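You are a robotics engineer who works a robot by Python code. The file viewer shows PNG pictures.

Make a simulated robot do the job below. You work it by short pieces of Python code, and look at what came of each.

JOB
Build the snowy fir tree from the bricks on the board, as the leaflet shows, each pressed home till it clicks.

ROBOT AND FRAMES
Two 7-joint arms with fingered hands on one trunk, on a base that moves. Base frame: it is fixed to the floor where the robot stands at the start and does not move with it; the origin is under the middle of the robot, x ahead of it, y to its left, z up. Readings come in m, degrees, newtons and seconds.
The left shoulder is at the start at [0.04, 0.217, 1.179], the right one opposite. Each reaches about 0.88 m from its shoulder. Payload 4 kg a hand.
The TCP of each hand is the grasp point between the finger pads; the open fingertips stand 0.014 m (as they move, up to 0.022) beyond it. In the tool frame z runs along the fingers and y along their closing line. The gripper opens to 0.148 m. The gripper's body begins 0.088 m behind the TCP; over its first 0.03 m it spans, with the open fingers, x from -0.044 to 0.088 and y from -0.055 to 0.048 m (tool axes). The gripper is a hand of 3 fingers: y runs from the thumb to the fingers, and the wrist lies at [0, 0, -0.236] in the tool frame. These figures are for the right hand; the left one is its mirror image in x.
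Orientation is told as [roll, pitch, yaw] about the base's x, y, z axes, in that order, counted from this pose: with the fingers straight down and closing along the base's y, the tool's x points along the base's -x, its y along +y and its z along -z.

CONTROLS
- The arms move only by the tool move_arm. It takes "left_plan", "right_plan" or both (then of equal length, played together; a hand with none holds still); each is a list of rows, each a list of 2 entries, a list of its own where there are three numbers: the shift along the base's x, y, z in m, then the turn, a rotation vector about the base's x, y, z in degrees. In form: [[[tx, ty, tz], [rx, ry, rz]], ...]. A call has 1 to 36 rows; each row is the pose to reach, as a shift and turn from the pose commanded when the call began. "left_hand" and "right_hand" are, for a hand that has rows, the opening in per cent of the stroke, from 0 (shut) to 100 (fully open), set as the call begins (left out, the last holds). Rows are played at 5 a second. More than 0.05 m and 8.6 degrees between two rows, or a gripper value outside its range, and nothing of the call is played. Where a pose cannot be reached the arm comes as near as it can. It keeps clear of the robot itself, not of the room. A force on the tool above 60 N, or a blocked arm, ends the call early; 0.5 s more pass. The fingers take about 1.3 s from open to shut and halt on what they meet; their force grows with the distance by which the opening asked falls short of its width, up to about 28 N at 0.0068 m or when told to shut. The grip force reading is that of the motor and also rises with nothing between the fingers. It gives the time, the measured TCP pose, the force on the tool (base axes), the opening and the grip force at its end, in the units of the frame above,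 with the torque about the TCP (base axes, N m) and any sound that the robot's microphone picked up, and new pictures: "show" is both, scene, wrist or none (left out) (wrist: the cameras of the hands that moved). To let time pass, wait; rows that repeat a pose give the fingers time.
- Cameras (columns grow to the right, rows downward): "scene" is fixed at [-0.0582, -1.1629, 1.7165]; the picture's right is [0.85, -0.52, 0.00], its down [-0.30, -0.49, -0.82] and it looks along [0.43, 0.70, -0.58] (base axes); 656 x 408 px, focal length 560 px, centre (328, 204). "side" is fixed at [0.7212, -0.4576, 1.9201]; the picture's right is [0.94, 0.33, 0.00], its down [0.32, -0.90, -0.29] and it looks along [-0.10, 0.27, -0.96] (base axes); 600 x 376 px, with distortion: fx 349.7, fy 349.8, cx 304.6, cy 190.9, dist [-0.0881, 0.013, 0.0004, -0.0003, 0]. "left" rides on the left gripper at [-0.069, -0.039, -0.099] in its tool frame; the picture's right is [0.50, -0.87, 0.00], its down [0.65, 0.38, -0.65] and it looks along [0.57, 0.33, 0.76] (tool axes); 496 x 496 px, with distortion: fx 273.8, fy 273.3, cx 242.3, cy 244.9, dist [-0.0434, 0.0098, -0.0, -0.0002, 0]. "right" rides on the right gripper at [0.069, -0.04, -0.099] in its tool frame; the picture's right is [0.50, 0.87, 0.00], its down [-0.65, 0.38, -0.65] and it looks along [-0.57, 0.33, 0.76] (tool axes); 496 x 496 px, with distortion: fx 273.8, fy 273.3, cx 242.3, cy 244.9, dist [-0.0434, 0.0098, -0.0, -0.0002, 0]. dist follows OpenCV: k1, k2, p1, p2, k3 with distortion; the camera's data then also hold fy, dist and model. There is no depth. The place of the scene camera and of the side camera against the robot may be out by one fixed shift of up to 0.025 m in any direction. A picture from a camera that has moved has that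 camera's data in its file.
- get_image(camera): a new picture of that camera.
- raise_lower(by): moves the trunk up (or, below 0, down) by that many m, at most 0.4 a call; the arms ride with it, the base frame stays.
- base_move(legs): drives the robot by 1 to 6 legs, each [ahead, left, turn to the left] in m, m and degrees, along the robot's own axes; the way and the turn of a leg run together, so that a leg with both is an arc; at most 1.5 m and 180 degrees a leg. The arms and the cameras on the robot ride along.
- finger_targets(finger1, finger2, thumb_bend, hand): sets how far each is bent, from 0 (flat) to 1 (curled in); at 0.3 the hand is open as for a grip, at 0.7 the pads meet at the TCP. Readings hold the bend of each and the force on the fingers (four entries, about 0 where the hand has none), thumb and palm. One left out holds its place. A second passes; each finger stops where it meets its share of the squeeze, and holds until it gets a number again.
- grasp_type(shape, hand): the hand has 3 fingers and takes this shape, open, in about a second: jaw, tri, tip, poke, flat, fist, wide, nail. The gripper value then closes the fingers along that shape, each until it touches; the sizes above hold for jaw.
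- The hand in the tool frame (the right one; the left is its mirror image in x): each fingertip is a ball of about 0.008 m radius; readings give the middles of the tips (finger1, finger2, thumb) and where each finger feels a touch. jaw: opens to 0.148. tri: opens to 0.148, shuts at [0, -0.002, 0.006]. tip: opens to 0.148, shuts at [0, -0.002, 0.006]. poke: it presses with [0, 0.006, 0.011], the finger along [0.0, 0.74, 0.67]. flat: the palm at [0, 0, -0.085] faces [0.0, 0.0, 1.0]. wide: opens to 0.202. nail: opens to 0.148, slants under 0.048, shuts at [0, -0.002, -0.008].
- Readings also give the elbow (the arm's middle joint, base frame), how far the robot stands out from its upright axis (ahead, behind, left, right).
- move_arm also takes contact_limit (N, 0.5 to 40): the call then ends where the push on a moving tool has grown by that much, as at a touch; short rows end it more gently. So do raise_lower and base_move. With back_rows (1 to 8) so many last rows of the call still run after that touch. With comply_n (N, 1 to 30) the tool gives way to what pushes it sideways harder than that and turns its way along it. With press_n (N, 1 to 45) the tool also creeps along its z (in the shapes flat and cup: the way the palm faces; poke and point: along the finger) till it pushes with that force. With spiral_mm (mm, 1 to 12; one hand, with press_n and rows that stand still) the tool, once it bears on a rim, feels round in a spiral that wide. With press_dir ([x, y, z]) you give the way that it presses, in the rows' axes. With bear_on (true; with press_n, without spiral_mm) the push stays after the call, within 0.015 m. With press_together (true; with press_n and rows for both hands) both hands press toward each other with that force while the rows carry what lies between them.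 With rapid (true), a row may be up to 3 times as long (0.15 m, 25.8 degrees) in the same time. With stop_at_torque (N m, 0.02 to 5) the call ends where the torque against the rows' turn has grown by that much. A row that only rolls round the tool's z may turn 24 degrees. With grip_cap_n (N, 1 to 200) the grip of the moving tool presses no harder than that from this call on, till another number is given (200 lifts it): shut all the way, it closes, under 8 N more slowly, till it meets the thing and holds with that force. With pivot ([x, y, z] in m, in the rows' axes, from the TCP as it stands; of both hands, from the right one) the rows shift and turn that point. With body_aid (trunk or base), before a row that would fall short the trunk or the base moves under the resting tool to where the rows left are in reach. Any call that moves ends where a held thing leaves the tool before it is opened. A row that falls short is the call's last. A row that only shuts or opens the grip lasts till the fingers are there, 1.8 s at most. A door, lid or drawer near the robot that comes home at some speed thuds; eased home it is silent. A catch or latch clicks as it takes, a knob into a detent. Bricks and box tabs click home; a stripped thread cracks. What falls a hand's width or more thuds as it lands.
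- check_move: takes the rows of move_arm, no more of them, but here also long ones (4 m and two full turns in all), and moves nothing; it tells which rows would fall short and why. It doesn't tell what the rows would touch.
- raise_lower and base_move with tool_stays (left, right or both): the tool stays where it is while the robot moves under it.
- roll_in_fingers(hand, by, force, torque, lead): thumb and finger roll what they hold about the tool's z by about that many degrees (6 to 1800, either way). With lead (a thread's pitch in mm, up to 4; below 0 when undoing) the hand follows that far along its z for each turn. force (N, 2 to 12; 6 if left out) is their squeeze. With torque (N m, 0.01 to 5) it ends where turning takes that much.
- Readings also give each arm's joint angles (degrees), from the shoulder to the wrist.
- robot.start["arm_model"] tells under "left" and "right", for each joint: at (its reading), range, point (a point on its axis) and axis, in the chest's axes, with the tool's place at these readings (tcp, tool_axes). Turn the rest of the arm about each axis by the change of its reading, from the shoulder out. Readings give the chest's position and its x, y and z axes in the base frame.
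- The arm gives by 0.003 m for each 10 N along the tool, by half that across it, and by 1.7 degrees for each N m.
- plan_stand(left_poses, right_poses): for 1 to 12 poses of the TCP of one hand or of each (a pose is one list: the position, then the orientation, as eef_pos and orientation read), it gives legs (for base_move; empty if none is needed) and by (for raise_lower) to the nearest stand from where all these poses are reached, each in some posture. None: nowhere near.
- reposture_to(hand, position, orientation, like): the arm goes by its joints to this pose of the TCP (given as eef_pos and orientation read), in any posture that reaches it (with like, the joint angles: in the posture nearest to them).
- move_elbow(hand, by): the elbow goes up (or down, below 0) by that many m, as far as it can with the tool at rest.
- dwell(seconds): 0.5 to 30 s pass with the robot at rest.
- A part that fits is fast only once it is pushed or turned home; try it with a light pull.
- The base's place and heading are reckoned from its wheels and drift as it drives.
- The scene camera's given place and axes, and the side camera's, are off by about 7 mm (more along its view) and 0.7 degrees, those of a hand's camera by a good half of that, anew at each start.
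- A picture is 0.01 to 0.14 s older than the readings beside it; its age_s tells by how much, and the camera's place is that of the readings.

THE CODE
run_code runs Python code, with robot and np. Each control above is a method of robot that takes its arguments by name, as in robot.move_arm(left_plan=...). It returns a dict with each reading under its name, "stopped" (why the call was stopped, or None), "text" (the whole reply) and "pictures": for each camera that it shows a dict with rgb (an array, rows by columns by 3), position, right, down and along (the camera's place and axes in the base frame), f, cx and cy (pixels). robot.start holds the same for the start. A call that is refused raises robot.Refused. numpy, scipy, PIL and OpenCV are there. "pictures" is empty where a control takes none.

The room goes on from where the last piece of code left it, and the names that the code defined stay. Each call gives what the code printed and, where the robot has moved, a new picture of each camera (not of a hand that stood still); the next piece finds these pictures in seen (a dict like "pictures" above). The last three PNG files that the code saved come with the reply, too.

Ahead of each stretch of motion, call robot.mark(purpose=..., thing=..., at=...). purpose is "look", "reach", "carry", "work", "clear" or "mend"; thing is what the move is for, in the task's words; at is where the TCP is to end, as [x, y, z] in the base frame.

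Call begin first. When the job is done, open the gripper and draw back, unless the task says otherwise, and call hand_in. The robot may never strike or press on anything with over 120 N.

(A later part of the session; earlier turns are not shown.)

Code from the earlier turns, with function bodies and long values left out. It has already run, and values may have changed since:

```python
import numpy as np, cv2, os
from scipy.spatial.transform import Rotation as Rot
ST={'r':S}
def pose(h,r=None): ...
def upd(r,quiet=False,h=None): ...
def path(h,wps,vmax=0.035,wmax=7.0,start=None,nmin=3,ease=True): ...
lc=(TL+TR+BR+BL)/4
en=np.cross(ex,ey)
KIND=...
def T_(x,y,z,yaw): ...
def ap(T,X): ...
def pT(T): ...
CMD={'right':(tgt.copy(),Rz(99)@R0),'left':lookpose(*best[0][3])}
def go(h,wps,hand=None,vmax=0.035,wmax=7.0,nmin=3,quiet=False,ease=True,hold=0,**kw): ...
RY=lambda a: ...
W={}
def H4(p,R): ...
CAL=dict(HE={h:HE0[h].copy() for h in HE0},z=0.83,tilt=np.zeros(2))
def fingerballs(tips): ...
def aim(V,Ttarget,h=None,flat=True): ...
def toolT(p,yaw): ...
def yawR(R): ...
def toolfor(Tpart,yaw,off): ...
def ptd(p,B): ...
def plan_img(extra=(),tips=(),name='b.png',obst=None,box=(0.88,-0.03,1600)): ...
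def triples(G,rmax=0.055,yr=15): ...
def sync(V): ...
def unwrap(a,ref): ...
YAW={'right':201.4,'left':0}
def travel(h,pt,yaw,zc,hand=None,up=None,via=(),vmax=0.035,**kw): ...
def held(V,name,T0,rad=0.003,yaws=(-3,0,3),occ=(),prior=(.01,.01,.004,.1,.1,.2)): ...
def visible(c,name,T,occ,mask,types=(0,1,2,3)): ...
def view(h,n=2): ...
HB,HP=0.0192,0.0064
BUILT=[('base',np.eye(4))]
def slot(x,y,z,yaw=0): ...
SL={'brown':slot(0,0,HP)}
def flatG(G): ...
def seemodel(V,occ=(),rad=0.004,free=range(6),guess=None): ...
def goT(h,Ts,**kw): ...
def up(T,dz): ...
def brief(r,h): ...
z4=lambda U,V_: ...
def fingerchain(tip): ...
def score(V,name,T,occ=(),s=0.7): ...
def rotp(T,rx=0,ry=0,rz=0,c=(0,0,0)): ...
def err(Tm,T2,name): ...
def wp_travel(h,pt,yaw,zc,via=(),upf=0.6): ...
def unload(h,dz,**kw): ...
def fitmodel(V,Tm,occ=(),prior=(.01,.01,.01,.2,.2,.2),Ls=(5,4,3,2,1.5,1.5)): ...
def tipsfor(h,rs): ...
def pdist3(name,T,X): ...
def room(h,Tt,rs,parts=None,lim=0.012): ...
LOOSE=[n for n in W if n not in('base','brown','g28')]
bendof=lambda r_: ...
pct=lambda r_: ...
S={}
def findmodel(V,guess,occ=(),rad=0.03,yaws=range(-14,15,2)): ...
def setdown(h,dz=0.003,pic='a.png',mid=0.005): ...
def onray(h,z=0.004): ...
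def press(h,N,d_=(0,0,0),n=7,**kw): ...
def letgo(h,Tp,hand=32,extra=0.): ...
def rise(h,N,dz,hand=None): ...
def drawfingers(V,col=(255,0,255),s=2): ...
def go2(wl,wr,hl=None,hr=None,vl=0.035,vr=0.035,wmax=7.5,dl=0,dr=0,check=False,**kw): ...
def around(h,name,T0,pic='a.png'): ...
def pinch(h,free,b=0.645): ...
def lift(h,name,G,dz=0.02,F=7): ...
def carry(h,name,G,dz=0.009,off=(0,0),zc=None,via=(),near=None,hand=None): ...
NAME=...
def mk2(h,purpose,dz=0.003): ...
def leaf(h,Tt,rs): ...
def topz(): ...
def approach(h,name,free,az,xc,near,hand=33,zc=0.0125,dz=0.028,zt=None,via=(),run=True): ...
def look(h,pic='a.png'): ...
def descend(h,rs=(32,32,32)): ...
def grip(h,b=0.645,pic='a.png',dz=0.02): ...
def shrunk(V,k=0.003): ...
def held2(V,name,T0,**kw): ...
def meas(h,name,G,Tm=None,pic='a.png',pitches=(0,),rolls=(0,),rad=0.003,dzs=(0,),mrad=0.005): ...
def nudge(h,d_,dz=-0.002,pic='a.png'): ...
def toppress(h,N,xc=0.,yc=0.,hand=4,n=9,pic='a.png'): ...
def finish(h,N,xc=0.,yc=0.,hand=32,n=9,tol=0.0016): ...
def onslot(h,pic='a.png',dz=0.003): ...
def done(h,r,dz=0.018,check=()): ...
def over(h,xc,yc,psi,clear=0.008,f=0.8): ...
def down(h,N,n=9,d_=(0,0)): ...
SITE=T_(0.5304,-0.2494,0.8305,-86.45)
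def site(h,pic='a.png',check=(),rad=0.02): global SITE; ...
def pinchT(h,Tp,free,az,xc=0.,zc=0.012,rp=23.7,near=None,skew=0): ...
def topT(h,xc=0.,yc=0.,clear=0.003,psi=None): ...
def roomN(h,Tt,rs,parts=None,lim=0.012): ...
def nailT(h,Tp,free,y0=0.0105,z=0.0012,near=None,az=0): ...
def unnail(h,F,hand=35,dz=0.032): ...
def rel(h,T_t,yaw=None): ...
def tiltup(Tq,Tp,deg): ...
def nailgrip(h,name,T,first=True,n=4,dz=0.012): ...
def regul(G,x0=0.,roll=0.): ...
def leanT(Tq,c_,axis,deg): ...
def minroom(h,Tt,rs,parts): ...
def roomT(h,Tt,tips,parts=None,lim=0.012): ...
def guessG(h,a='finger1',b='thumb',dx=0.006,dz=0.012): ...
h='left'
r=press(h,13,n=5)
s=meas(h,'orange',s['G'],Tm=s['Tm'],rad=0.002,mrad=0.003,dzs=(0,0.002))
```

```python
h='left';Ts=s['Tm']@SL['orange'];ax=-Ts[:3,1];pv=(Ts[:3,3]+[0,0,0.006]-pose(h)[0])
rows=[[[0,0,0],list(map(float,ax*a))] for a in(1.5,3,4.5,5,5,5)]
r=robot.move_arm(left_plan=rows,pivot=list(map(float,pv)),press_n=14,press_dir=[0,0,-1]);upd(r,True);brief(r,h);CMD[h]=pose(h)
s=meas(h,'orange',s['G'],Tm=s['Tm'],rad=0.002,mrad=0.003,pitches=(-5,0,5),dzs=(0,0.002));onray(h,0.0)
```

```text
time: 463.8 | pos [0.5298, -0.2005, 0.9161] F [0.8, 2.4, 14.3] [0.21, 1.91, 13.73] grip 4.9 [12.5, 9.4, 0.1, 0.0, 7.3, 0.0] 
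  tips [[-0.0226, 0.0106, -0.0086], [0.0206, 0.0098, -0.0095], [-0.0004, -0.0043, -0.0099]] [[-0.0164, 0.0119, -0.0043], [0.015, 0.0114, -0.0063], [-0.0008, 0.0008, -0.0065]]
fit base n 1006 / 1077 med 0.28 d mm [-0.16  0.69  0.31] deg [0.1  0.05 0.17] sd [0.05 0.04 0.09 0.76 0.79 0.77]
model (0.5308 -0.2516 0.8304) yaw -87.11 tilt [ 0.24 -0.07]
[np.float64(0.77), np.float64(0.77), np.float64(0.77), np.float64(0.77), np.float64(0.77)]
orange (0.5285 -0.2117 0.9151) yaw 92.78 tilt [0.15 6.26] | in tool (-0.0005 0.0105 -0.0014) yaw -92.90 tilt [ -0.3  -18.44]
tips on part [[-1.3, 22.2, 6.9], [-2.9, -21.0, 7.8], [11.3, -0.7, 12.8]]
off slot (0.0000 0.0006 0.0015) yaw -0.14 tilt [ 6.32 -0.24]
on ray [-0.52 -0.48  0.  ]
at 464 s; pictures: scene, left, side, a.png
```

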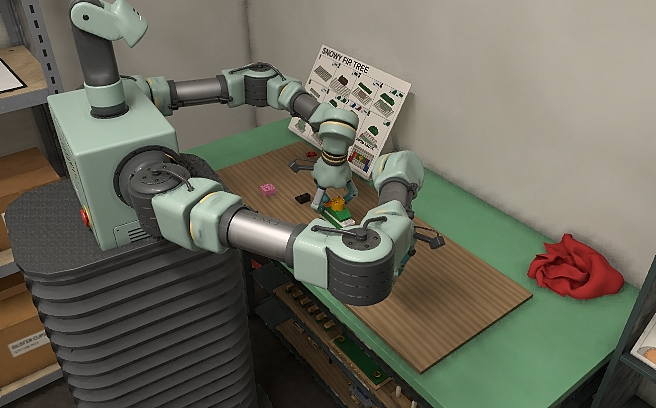

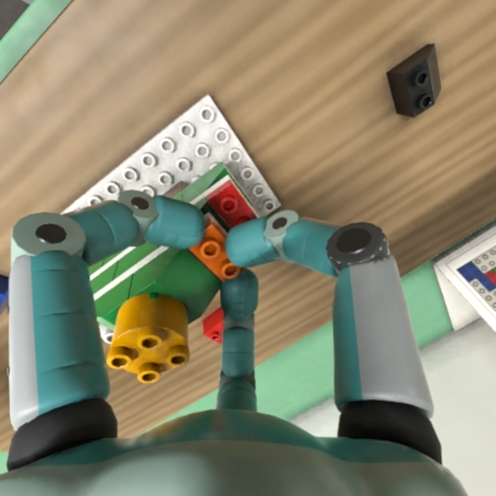

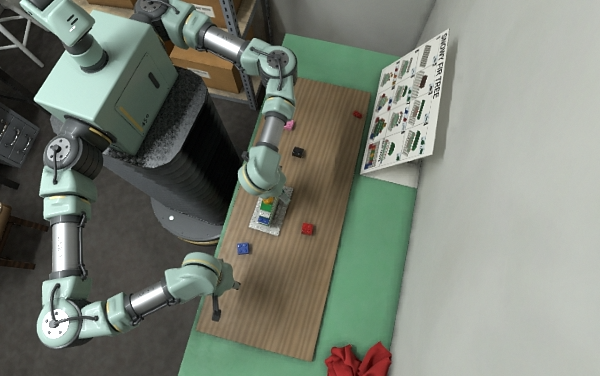

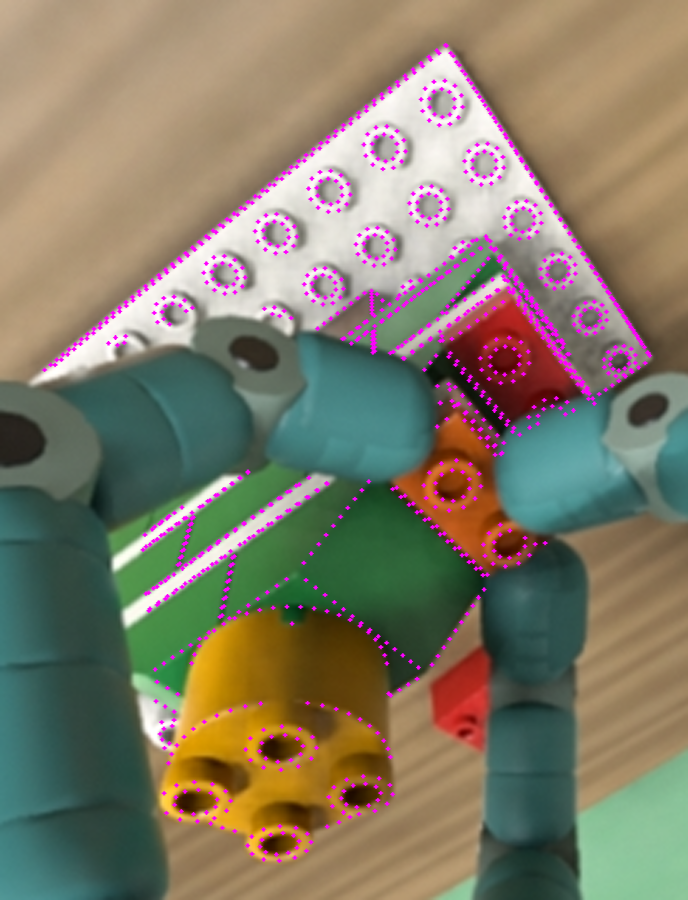

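```python
h='left'
robot.mark(purpose='mend',thing=NAME['orange'],at=[float(x) for x in CMD[h][0]+[0,0,0.02]])
r=robot.move_arm(left_plan=[[[0,0,0.0004*14],[0,0,0]]]*2,left_hand=37,grip_cap_n=200);upd(r,True);brief(r,h);CMD[h]=(pose(h)[0],CMD[h][1])
s=onslot(h,dz=0.0015)
```

```text
time: 464.8 | pos [0.5302, -0.2016, 0.9167] F [0.1, 0.4, -0.6] None grip 0.0 [0.0, 0.0, 0.0, 0.1, 0.1, 0.1] 
  tips [[-0.0374, 0.0208, 0.0036], [0.0338, 0.0182, 0.0006], [0.0001, -0.0278, -0.0069]] 
fit base n 1175 / 1279 med 0.29 d mm [0.29 0.08 0.48] deg [ 0.03 -0.1   0.08] sd [0.06 0.04 0.08 0.68 0.76 0.76]
model (0.5313 -0.2502 0.8308) yaw -87.03 tilt [ 0.14 -0.1 ]
[np.float64(0.73)]
orange (0.5289 -0.2103 0.9157) yaw 92.90 tilt [-0.56  5.71] | in tool (0.0001 0.0100 -0.0015) yaw -93.11 tilt [ -0.91 -18.21]
tips on part [[-6.7, 38.0, -7.7], [-8.8, -33.2, -5.2], [34.1, -2.1, 17.1]]
off slot (0.0001 0.0005 0.0016) yaw -0.08 tilt [5.83 0.4 ]
at 465 s; pictures: scene, left, side, a.png
```

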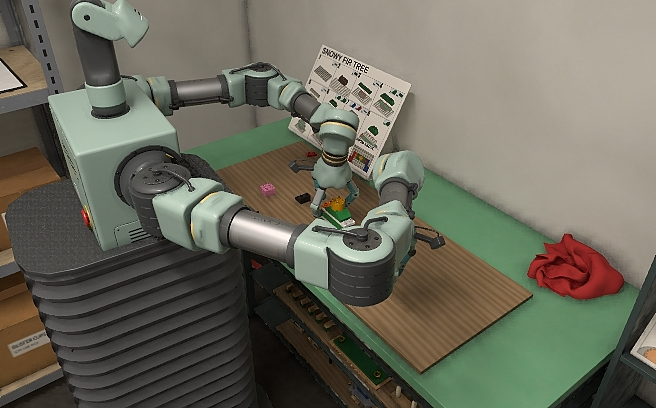

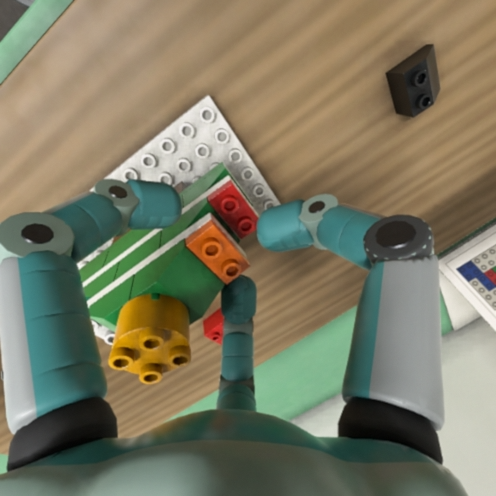

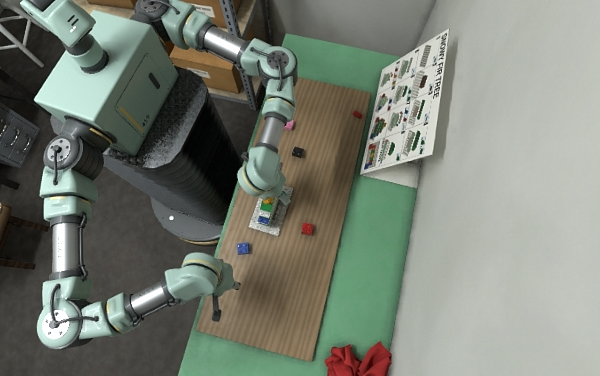

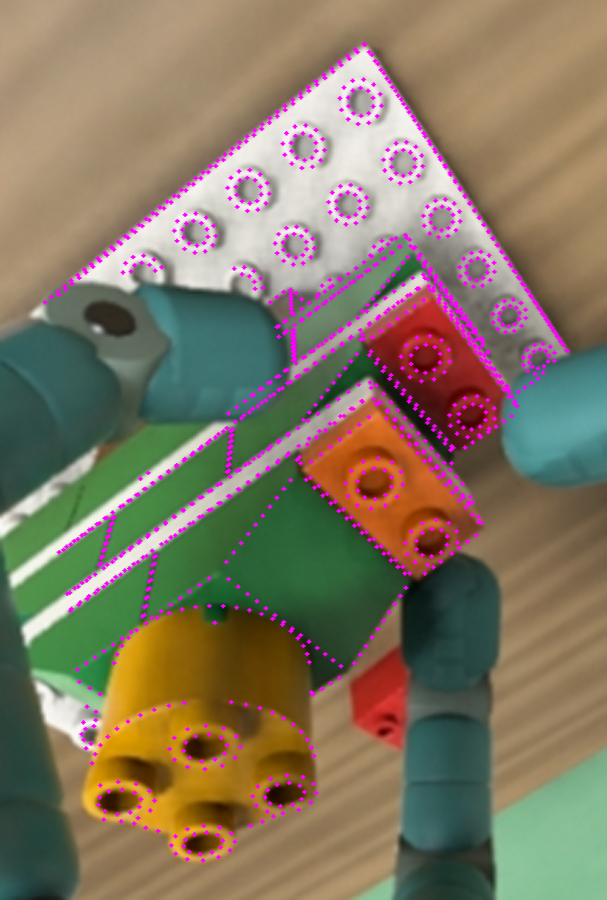

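```python
h='left'
Tp=H4(ap(s['Tm']@SL['orange'],np.array([[0.0042,0,HP+0.004+0.0016+0.014+0.008]]))[0],RY(182.9))
print(room(h,up(Tp,-0.009),(10.5,10.5,37),parts=[(n,SITE@t) for n,t in BUILT]))
r=over(h,0.0042,0,182.9)
assert max(r[h+'_finger forces'])<0.8
r=robot.finger_targets(finger1=0.685,finger2=0.685,hand=h);upd(r,True);brief(r,h)
s=onslot(h,dz=0.0015)
```

```text
[('finger1', 'w26', np.float64(7.9)), ('finger1', 'slopeA', np.float64(7.7)), ('finger1', 'yellow', np.float64(11.6)), ('finger2', 'w26', np.float64(7.9)), ('finger2', 'slopeA', np.float64(7.7))]
time: 466.8 | pos [0.5295, -0.2076, 0.9484] F [0.3, 1.2, 0.4] None grip 0.1 [0.0, 0.0, 0.0, 0.0, 0.0, 0.0] 
  tips [[-0.0297, 0.0173, -0.0035], [0.0303, 0.0169, -0.0046], [0.0002, -0.0357, -0.0046]] 
time: 468.2 | pos [0.5295, -0.2074, 0.9483] F [-0.3, -0.2, 0.2] [-0.1, 0.04, -0.01] grip 0.1 [0.0, 0.1, 0.1, 0.1, 0.0, 0.0] 
  tips [[-0.0092, 0.0052, 0.0039], [0.0099, 0.0048, 0.0053], [-0.0007, -0.0359, -0.0054]] 
fit base n 1511 / 1700 med 0.26 d mm [ 0.73 -0.85 -1.85] deg [-0.09  0.17 -0.32] sd [0.04 0.04 0.09 0.61 0.72 0.51]
model (0.5303 -0.2516 0.8290) yaw -87.36 tilt [ 0.31 -0.01]
[np.float64(0.36)]
orange (0.5286 -0.2094 0.9127) yaw 91.49 tilt [ 2.28 -2.73] | in tool (-0.0002 0.0027 0.0331) yaw -88.74 tilt [1.89 2.58]
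tips on part [[-1.4, 9.9, 29.0], [-0.7, -9.2, 28.2], [40.2, 2.6, 36.7]]
off slot (0.0023 0.0002 0.0005) yaw -1.14 tilt [-2.81 -1.85]
at 468 s; pictures: scene, left, side, a.png
```

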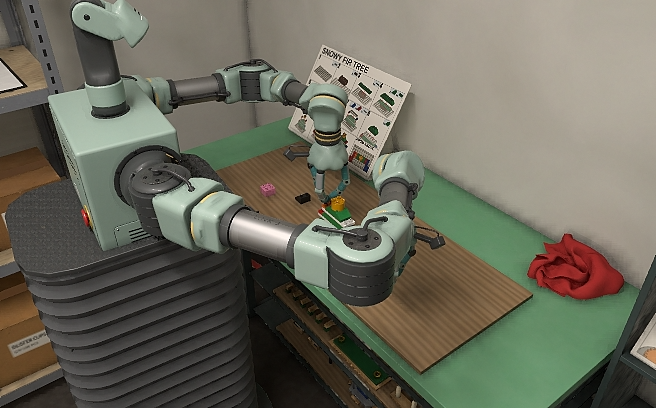

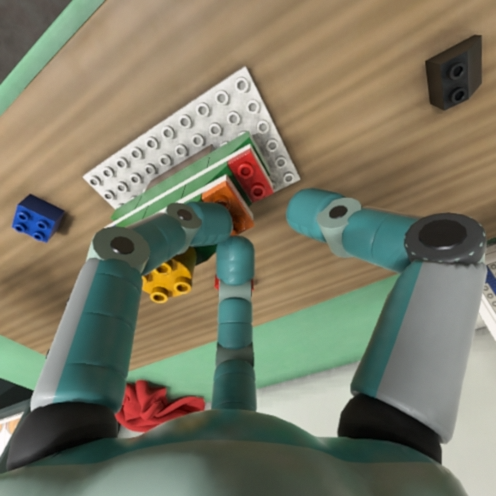

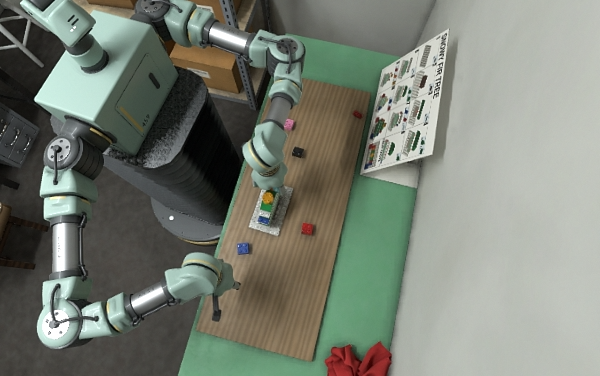

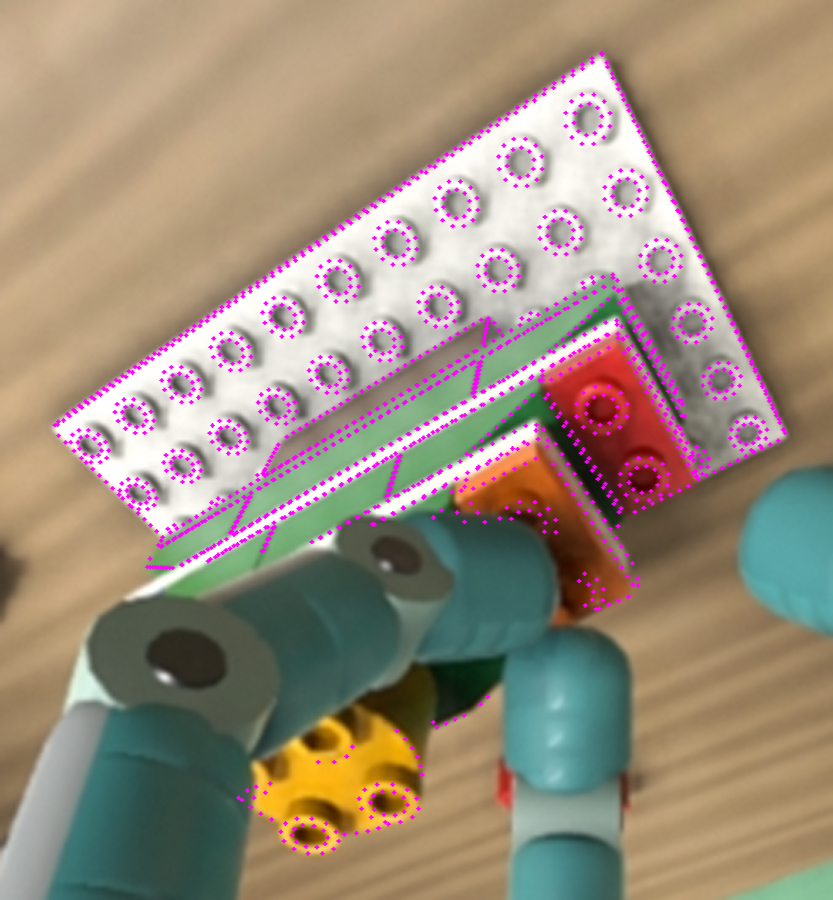

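```python
h='left';Ts=s['Tm']@SL['orange'];tq=ap(np.linalg.inv(Ts)@s['V']['Tt'],np.array(ST['r'][h+'_fingertips']));print((tq*1e3).round(1))
m_=tq[:2].mean(0);dd=(-0.0008-m_[0],-m_[1]);print(dd)
assert np.hypot(*dd)<0.004
r=down(h,14,n=8,d_=dd)
```

```text
[[-0.4  9.2 29.7]
 [ 0.  -9.9 28.4]
 [40.6  0.8 39.2]]
(np.float64(-0.0005948435336643861), np.float64(0.0003401696413583063))
time: 470.5 | heard: click | pos [0.5309, -0.2101, 0.9395] F [0.6, 0.1, 11.5] [-0.64, -0.3, 12.0] grip 5.7 [4.3, 7.0, 0.1, 0.0, 0.0, 0.0] 
  tips [[-0.0102, 0.0066, 0.005], [0.0088, 0.0059, 0.0043], [-0.0007, -0.0359, -0.0054]] [[-0.0101, 0.0041, 0.0137], [0.0077, 0.003, 0.014], None]
at 470 s; pictures: scene, left, side
```

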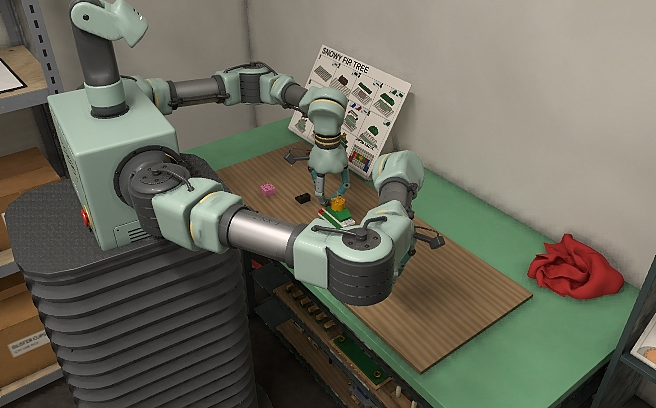

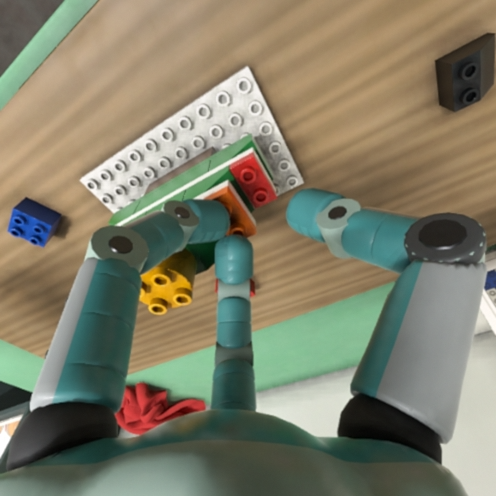

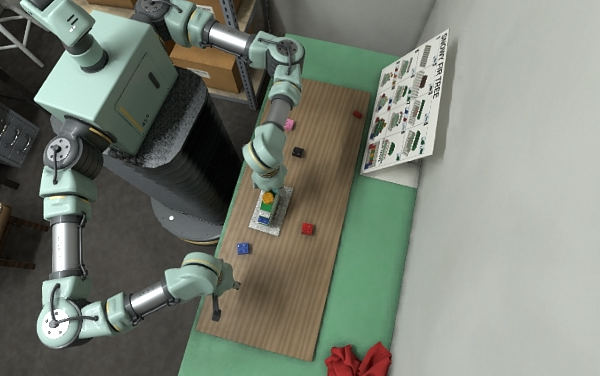

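```python
h='left'
ok=done(h,r,dz=0.02)
YAW[h]=unwrap(yawR(CMD[h][1]),YAW[h])
print(pT(W['red12b']))
for az in(0,180):
    Tg,psi=nailT(h,W['red12b'],'thumb',y0=0.011,z=0.0028,near=100,az=az);print(az,psi,leaf(h,Tg,(38,38,38)),leaf(h,up(Tg,0.03),(38,38,38)))
```

```text
time: 471.6 | stopped in row 4 (left hand): the held thing left the tool; the commanded pose is now the measured one | pos [0.5298, -0.2079, 0.9453] F [0.7, 0.0, -0.5] None grip 0.2 [0.0, 0.1, 0.1, 0.0, 0.0, 0.0] 
  tips [[-0.0103, 0.0056, 0.0065], [0.0113, 0.0061, 0.006], [-0.0007, -0.0359, -0.0054]] 
fit base n 1511 / 1721 med 0.26 d mm [-0.07 -0.33 -1.67] deg [0.01 0.3  0.17] sd [0.04 0.04 0.09 0.54 0.72 0.52]
model (0.5302 -0.2517 0.8288) yaw -87.17 tilt [ 0.3  -0.01]
score 0.66
orange dz mm 0.07 score 0.59
(0.6924 0.1577 0.8299) yaw 75.22 tilt [-0.08  0.08]
0 165.220981206541 16.1 31.4
180 -14.779018793458988 10.8 26.1
at 472 s; pictures: scene, left, side, a.png
```

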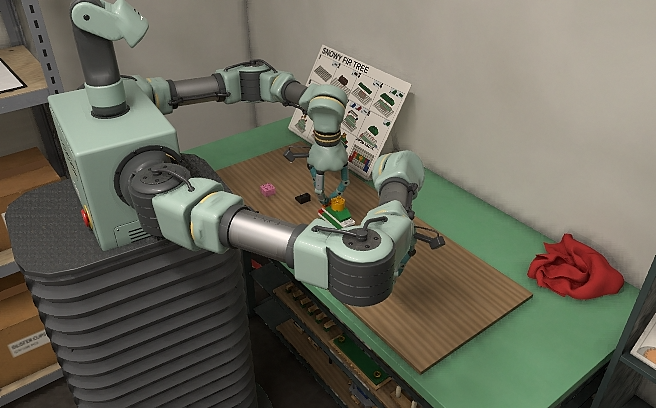

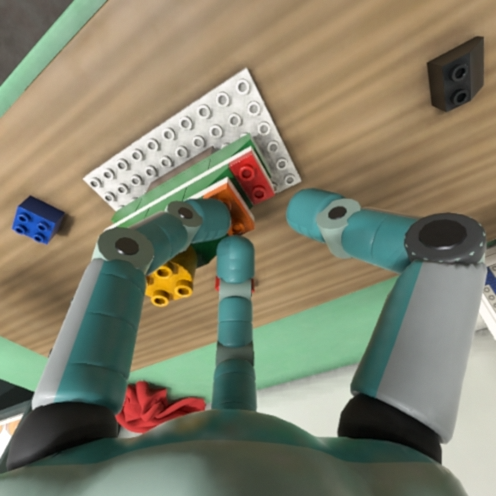

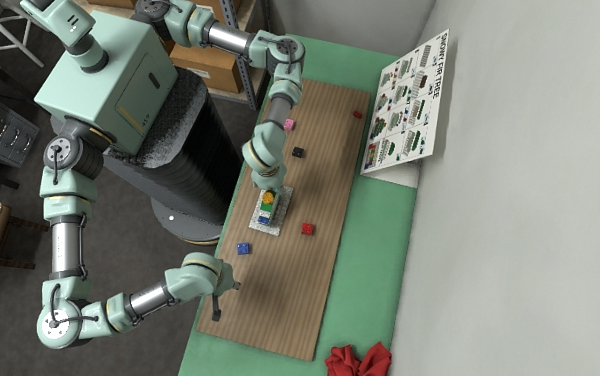

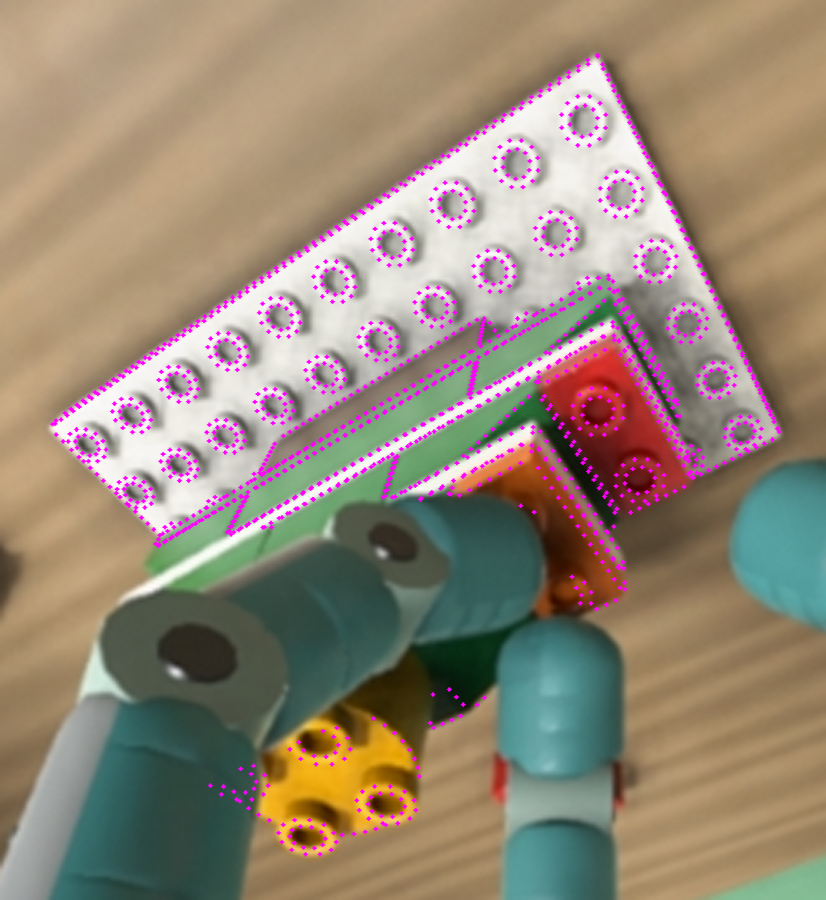

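```python
h='left'
Tg,psi=nailT(h,W['red12b'],'thumb',y0=0.011,near=165);Th=up(Tg,0.033);p0=CMD[h][0]
wps=[(p0+[0.001,0.008,0.012],RY(YAW[h])),((0.56,-0.11,0.962),RY(179)),((0.665,0.125,0.905),RY(168)),(Th[:3,3]+[-0.002,-0.003,0.014],RY(psi)),(Th[:3,3],RY(psi))]
print([leaf(h,H4(np.array(p),R_),(40,40,40)) for p,R_ in wps])
rows=path(h,wps,0.035,7.0,start=CMD[h]);t=robot.check_move(left_plan=rows)['text'];print(len(rows),t.split('\n')[0]);assert 'every row is in reach' in t
S['leftg']=dict(name='red12b',free='thumb')
robot.mark(purpose='reach',thing=NAME['red12b'],at=[float(x) for x in Tg[:3,3]])
r=go(h,wps,hand=28,quiet=True);YAW[h]=psi;brief(r,h);T=look(h)
```

```text
[244.8, 214.6, 80.1, 40.1, 31.0]
15 every row is in reach
time: 475.3 | pos [0.6977, 0.1676, 0.8675] F [-0.3, 0.6, -0.6] None grip 0.1 [0.0, 0.1, 0.0, 0.0, 0.0, 0.0] 
  tips [[-0.0254, 0.014, -0.008], [0.0251, 0.0138, -0.0078], [0.0, -0.0286, -0.008]] 
fit red12b n 90 / 110 med 0.16 d mm [0.4  0.18 0.  ] deg [ 0.    0.   -0.28] sd [0.07 0.06 6.31]
fit red12b n 90 / 110 med 0.16 d mm [0.11 0.34 0.24] deg [0.   0.   0.01] sd [0.24 0.33 0.59 6.33]
(0.6927 0.1549 0.8301) yaw 74.95 tilt [-0.08  0.08] (-0.0014 0.0145 0.0365) yaw -89.63 tilt [-0.13 -0.1 ] score 0.69
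at 475 s; pictures: scene, left, side, a.png
```

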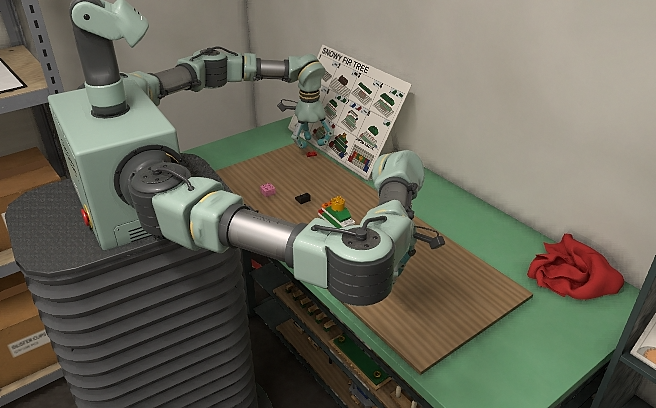

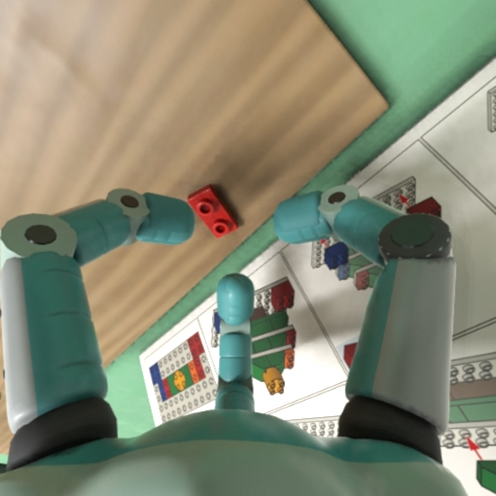

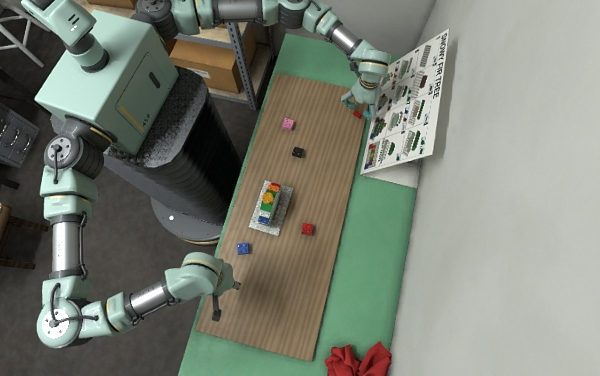

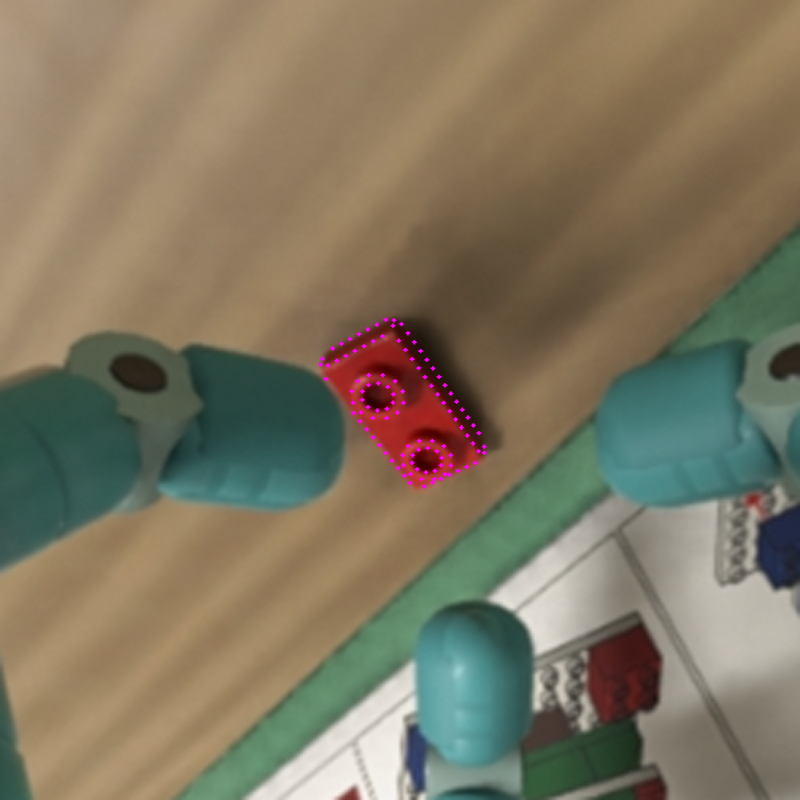

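```python
h='left'
Tg,psi=nailT(h,T,'thumb',y0=0.0105,z=0.0022,near=165);dz=CMD[h][0][2]-Tg[2,3];print(leaf(h,Tg,(38,38,38)))
r=goT(h,[up(Tg,dz*0.65),Tg],vmax=0.011,quiet=True,contact_limit=3);YAW[h]=psi;brief(r,h)
V,T=around(h,'red12b',T)
```

```text
16.0
time: 477.8 | pos [0.6958, 0.1644, 0.833] F [0.1, 0.5, 4.0] None grip 0.1 [0.9, 1.0, 0.1, 0.0, 0.5, 0.1] 
  tips [[-0.0254, 0.014, -0.008], [0.0251, 0.0138, -0.0078], [0.0, -0.0286, -0.008]] [[-0.0216, 0.0121, 0.0006], [0.0197, 0.014, 0.0], [-0.0005, -0.0284, 0.0006]]
fit red12b n 75 / 98 med 0.13 d mm [-0.09  0.38  0.37] deg [ 0.    0.   -0.28] sd [0.26 0.33 0.45 5.6 ]
(0.6903 0.1551 0.8305) yaw 74.67 tilt [-0.08  0.08] (-0.0007 0.0100 0.0010) yaw -89.85 tilt [-0.18 -0.11] 0.67
[[-4.1, 24.7, 9.1], [-3.7, -25.8, 8.8], [38.6, -0.6, 9.1]]
at 478 s; pictures: scene, left, side, a.png
```

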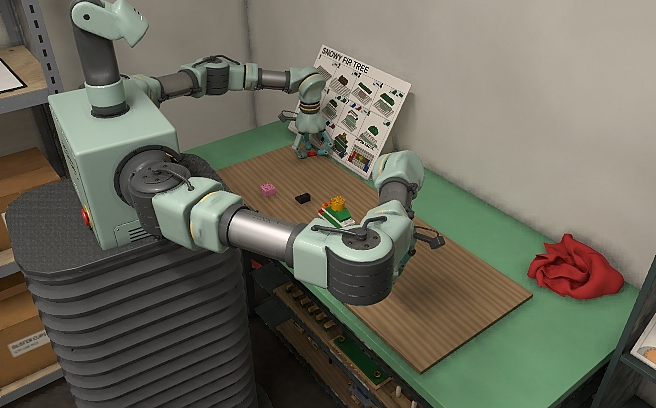

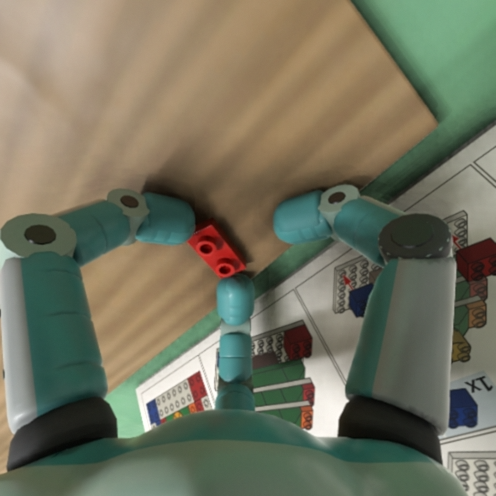

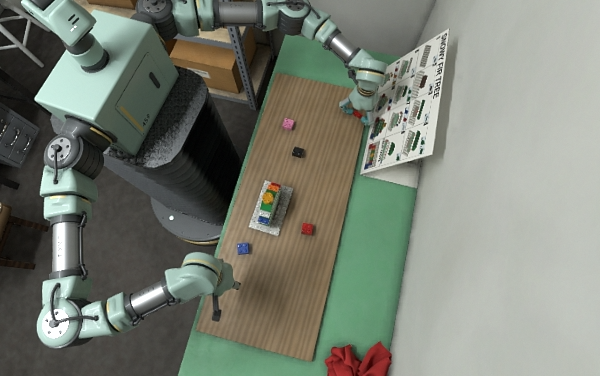

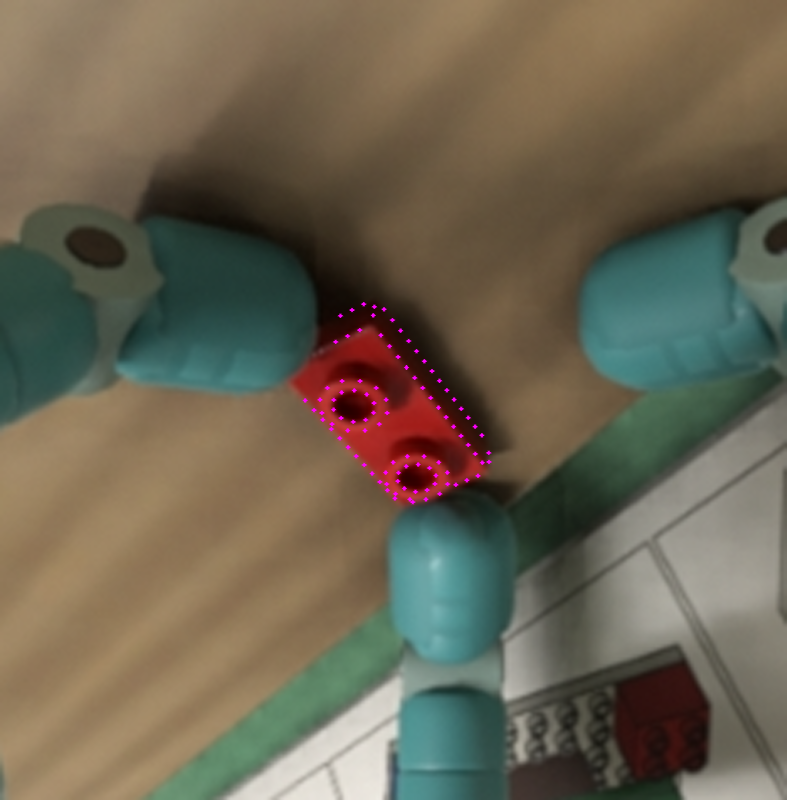

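```python
h='left'
G=nailgrip(h,'red12b',T,first=False,n=13)
```

```text
time: 481.0 | pos [0.6958, 0.1641, 0.833] F [0.1, -0.4, 1.7] [-0.08, 0.38, 2.53] grip 5.0 [4.7, 3.9, 0.0, 0.0, 1.9, 0.0] 
  tips [[-0.0227, 0.0125, -0.0086], [0.0219, 0.0121, -0.0088], [-0.0003, -0.0059, -0.0094]] [[-0.0157, 0.0131, -0.0026], [0.0164, 0.0136, -0.0026], [-0.0004, 0.0009, -0.0066]]
[np.float64(0.65)]
red12b (0.6920 0.1551 0.8310) yaw 75.10 tilt [-1.33 -0.63] | in tool (0.0006 0.0090 0.0009) yaw -90.25 tilt [-1.16  1.02]
tips on part [[-3.2, 23.1, 10.0], [-3.0, -21.5, 9.3], [15.1, 0.6, 10.0]]
time: 482.3 | pos [0.6965, 0.164, 0.8431] F [0.4, -0.6, 0.8] None grip 5.2 [4.3, 4.3, 0.0, 0.1, 1.2, 0.1] 
  tips [[-0.0226, 0.012, -0.0082], [0.0216, 0.0118, -0.0076], [0.0002, -0.0061, -0.0102]] [[-0.0165, 0.0131, -0.0029], [0.0154, 0.0134, -0.0028], [0.0001, 0.0006, -0.007]]
[np.float64(0.64), np.float64(0.64), np.float64(0.64), np.float64(0.64), np.float64(0.64)]
red12b (0.6933 0.1549 0.8417) yaw 74.86 tilt [-2.83 -1.78] | in tool (0.0015 0.0097 0.0021) yaw -89.97 tilt [-2.35  2.48]
tips on part [[-1.9, 23.7, 11.4], [-1.7, -20.4, 8.9], [16.3, 0.9, 11.6]]
at 482 s; pictures: scene, left, side, a.png
```

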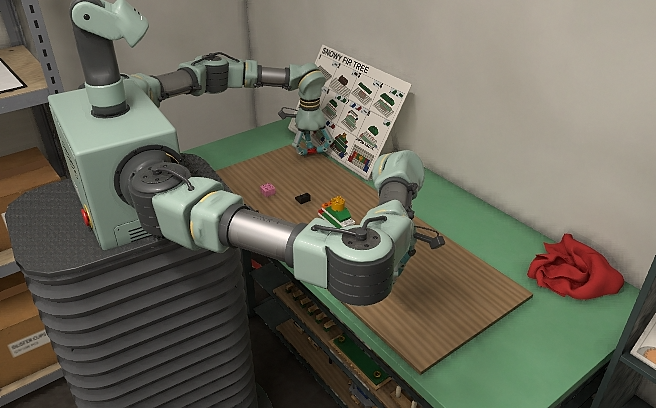

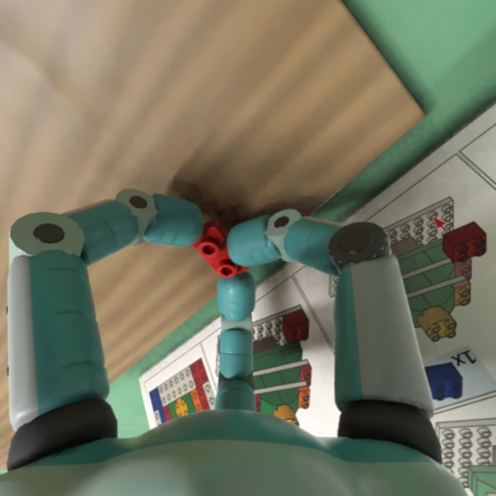

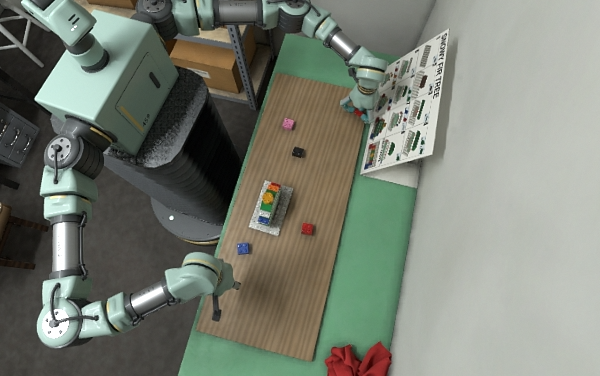

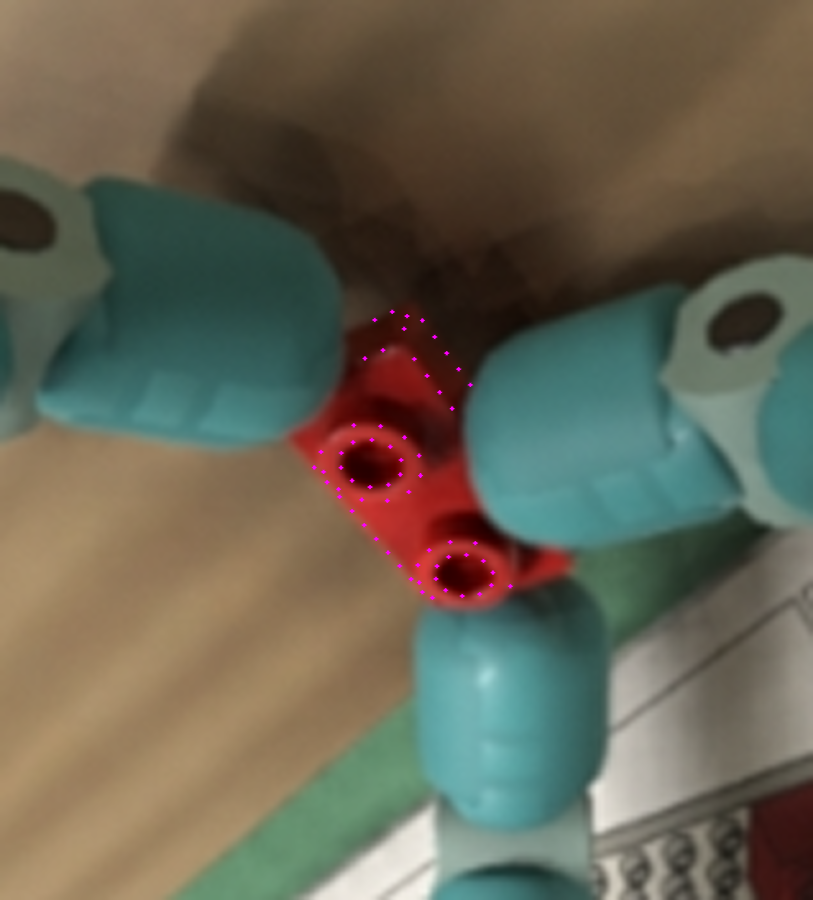

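```python
h='left';S['_h']=h;G=regul(G,0.0005);print(pT(G))
def sweep(h,rows,tips,G=None,name=None,parts=None,sub=3):
    parts=parts or ([(n,SITE@t) for n,t in BUILT]+[(n,W[n]) for n in LOOSE if n!=name]);p0,Ra=CMD[h]
    B=fingerballs(tips);X0=np.array([b[0] for b in B]+[CAL['HE'][h][:3,3]]+[[0.035*np.cos(a),0.035*np.sin(a),-0.108] for a in np.arange(0,6.2,0.8)]);rr=np.array([b[1]-0.001 for b in B]+[0.03]+[0.022]*8)
    if G is not None:
        t,nx,ny=KIND[name];H=HP if t=='p' else HB
        Pp=ap(G,np.array([[x*nx*.008,y*ny*.008,z] for x in(-1,0,1) for y in(-1,0,1) for z in(0,H)]))
    R_=np.array([[0.]*6]+[r[0]+r[1] for r in rows]);out=[]
    for i in range(len(rows)):
        a=b=c=(1,'')
        for u in np.arange(1,sub+1)/sub:
            q=R_[i]+(R_[i+1]-R_[i])*u;Tt=H4(p0+q[:3],Rot.from_rotvec(np.radians(q[3:])).as_matrix()@Ra);X=ap(Tt,X0)
            for n,T in parts:
                a=min(a,(float((pdist3(n,T,X)-rr).min()),n))
                if G is not None: b=min(b,(float(pdist3(n,T,ap(Tt,Pp)).min()),n))
            c=min(c,(float((-(X-lc)@en-rr).min()),'leaf'))
        out.append((i,round(a[0]*1e3),a[1],round(b[0]*1e3),b[1],round(c[0]*1e3)))
    return out
Tt=SITE@T_(0.005,0,0.009,0)@SL['red12b']@np.linalg.inv(G);pe=Tt[:3,3];p0=CMD[h][0]
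wps=[(p0+[-0.004,-0.002,0.035],RY(165)),((0.665,0.07,0.94),RY(135)),((0.615,-0.16,0.975),RY(55)),(pe+[0.025,-0.008,0.035],RY(8)),(pe+[0.002,-0.002,0.014],RY(3)),(pe,Tt[:3,:3])]
rows=path(h,wps,0.035,7.0,start=CMD[h]);t=robot.check_move(left_plan=rows)['text'];print(len(rows),t.split('\n')[0])
for o in sweep(h,rows,np.array(ST['r'][h+'_fingertips']),G,'red12b'): print(o)
```

```text
(0.0005 0.0092 0.0011) yaw -89.97 tilt [0.   2.48]
28 every row is in reach
(0, 165, 'pink', 203, 'pink', 29)
(1, 168, 'pink', 202, 'pink', 38)
(2, 168, 'pink', 193, 'pink', 56)
(3, 162, 'pink', 183, 'black', 78)
(4, 158, 'pink', 170, 'black', 94)
(5, 155, 'pink', 158, 'black', 106)
(6, 148, 'black', 146, 'black', 112)
(7, 139, 'black', 137, 'black', 117)
(8, 133, 'black', 130, 'black', 123)
(9, 129, 'black', 126, 'black', 128)
(10, 127, 'black', 124, 'black', 134)
(11, 126, 'black', 124, 'black', 140)
(12, 126, 'black', 124, 'black', 146)
(13, 120, 'orange', 125, 'black', 152)
(14, 106, 'orange', 126, 'black', 160)
(15, 92, 'orange', 115, 'orange', 164)
(16, 80, 'orange', 100, 'orange', 165)
(17, 70, 'orange', 86, 'orange', 167)
(18, 57, 'yellow', 73, 'orange', 171)
(19, 40, 'yellow', 57, 'slopeA', 175)
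(20, 26, 'yellow', 43, 'yellow', 180)
(21, 20, 'yellow', 29, 'yellow', 187)
(22, 19, 'yellow', 25, 'yellow', 195)
(23, 20, 'yellow', 26, 'yellow', 204)
(24, 24, 'yellow', 31, 'yellow', 216)
(25, 23, 'yellow', 27, 'yellow', 229)
(26, 10, 'slopeC', 10, 'w26', 238)
(27, 7, 'slopeC', 5, 'w26', 236)
at 482 s; pictures: scene, side
```

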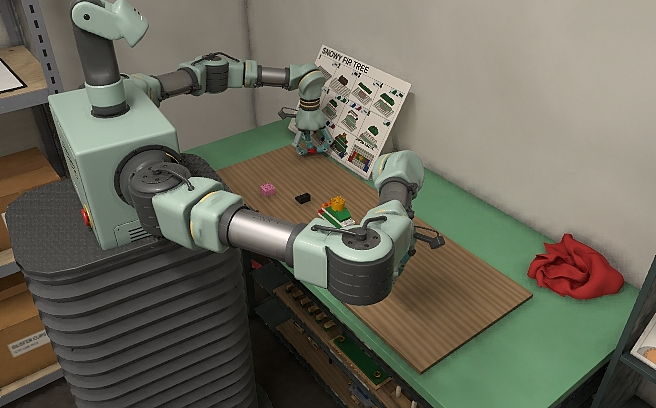

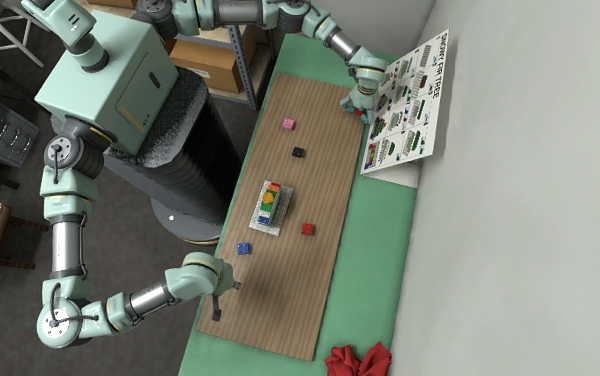

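```python
h='left'
robot.mark(purpose='carry',thing=NAME['red12b'],at=[float(x) for x in pe])
r=go(h,wps,quiet=True);YAW[h]=2.8;brief(r,h)
s=meas(h,'red12b',G,pitches=(-10,0,10),mrad=0.006)
```

```text
time: 489.3 | pos [0.534, -0.307, 0.9219] F [0.2, -0.5, 0.2] None grip 4.8 [4.9, 5.1, 0.0, 0.0, 1.2, 0.0] 
  tips [[-0.022, 0.0116, -0.0083], [0.0216, 0.0118, -0.0076], [-0.0006, -0.006, -0.0084]] [[-0.0157, 0.0124, -0.003], [0.0161, 0.0129, -0.0017], [0.0009, 0.0003, -0.006]]
fit base n 1160 / 1317 med 0.26 d mm [ 0.51 -0.5  -0.17] deg [-0.07 -0.22 -0.14] sd [0.04 0.04 0.07 0.7  0.69 0.58]
model (0.5312 -0.2495 0.8303) yaw -87.31 tilt [-0.22  0.07]
[np.float64(0.67), np.float64(0.67), np.float64(0.67)]
red12b (0.5326 -0.2955 0.9208) yaw -87.40 tilt [ 1.15 -3.66] | in tool (0.0006 0.0092 0.0014) yaw -89.75 tilt [-0.92 -1.19]
tips on part [[-2.7, 22.4, 10.0], [-2.7, -21.2, 8.6], [15.0, 1.1, 10.2]]
off slot (0.0062 -0.0005 0.0073) yaw -0.10 tilt [3.79 1.2 ]
at 489 s; pictures: scene, left, side, a.png
```

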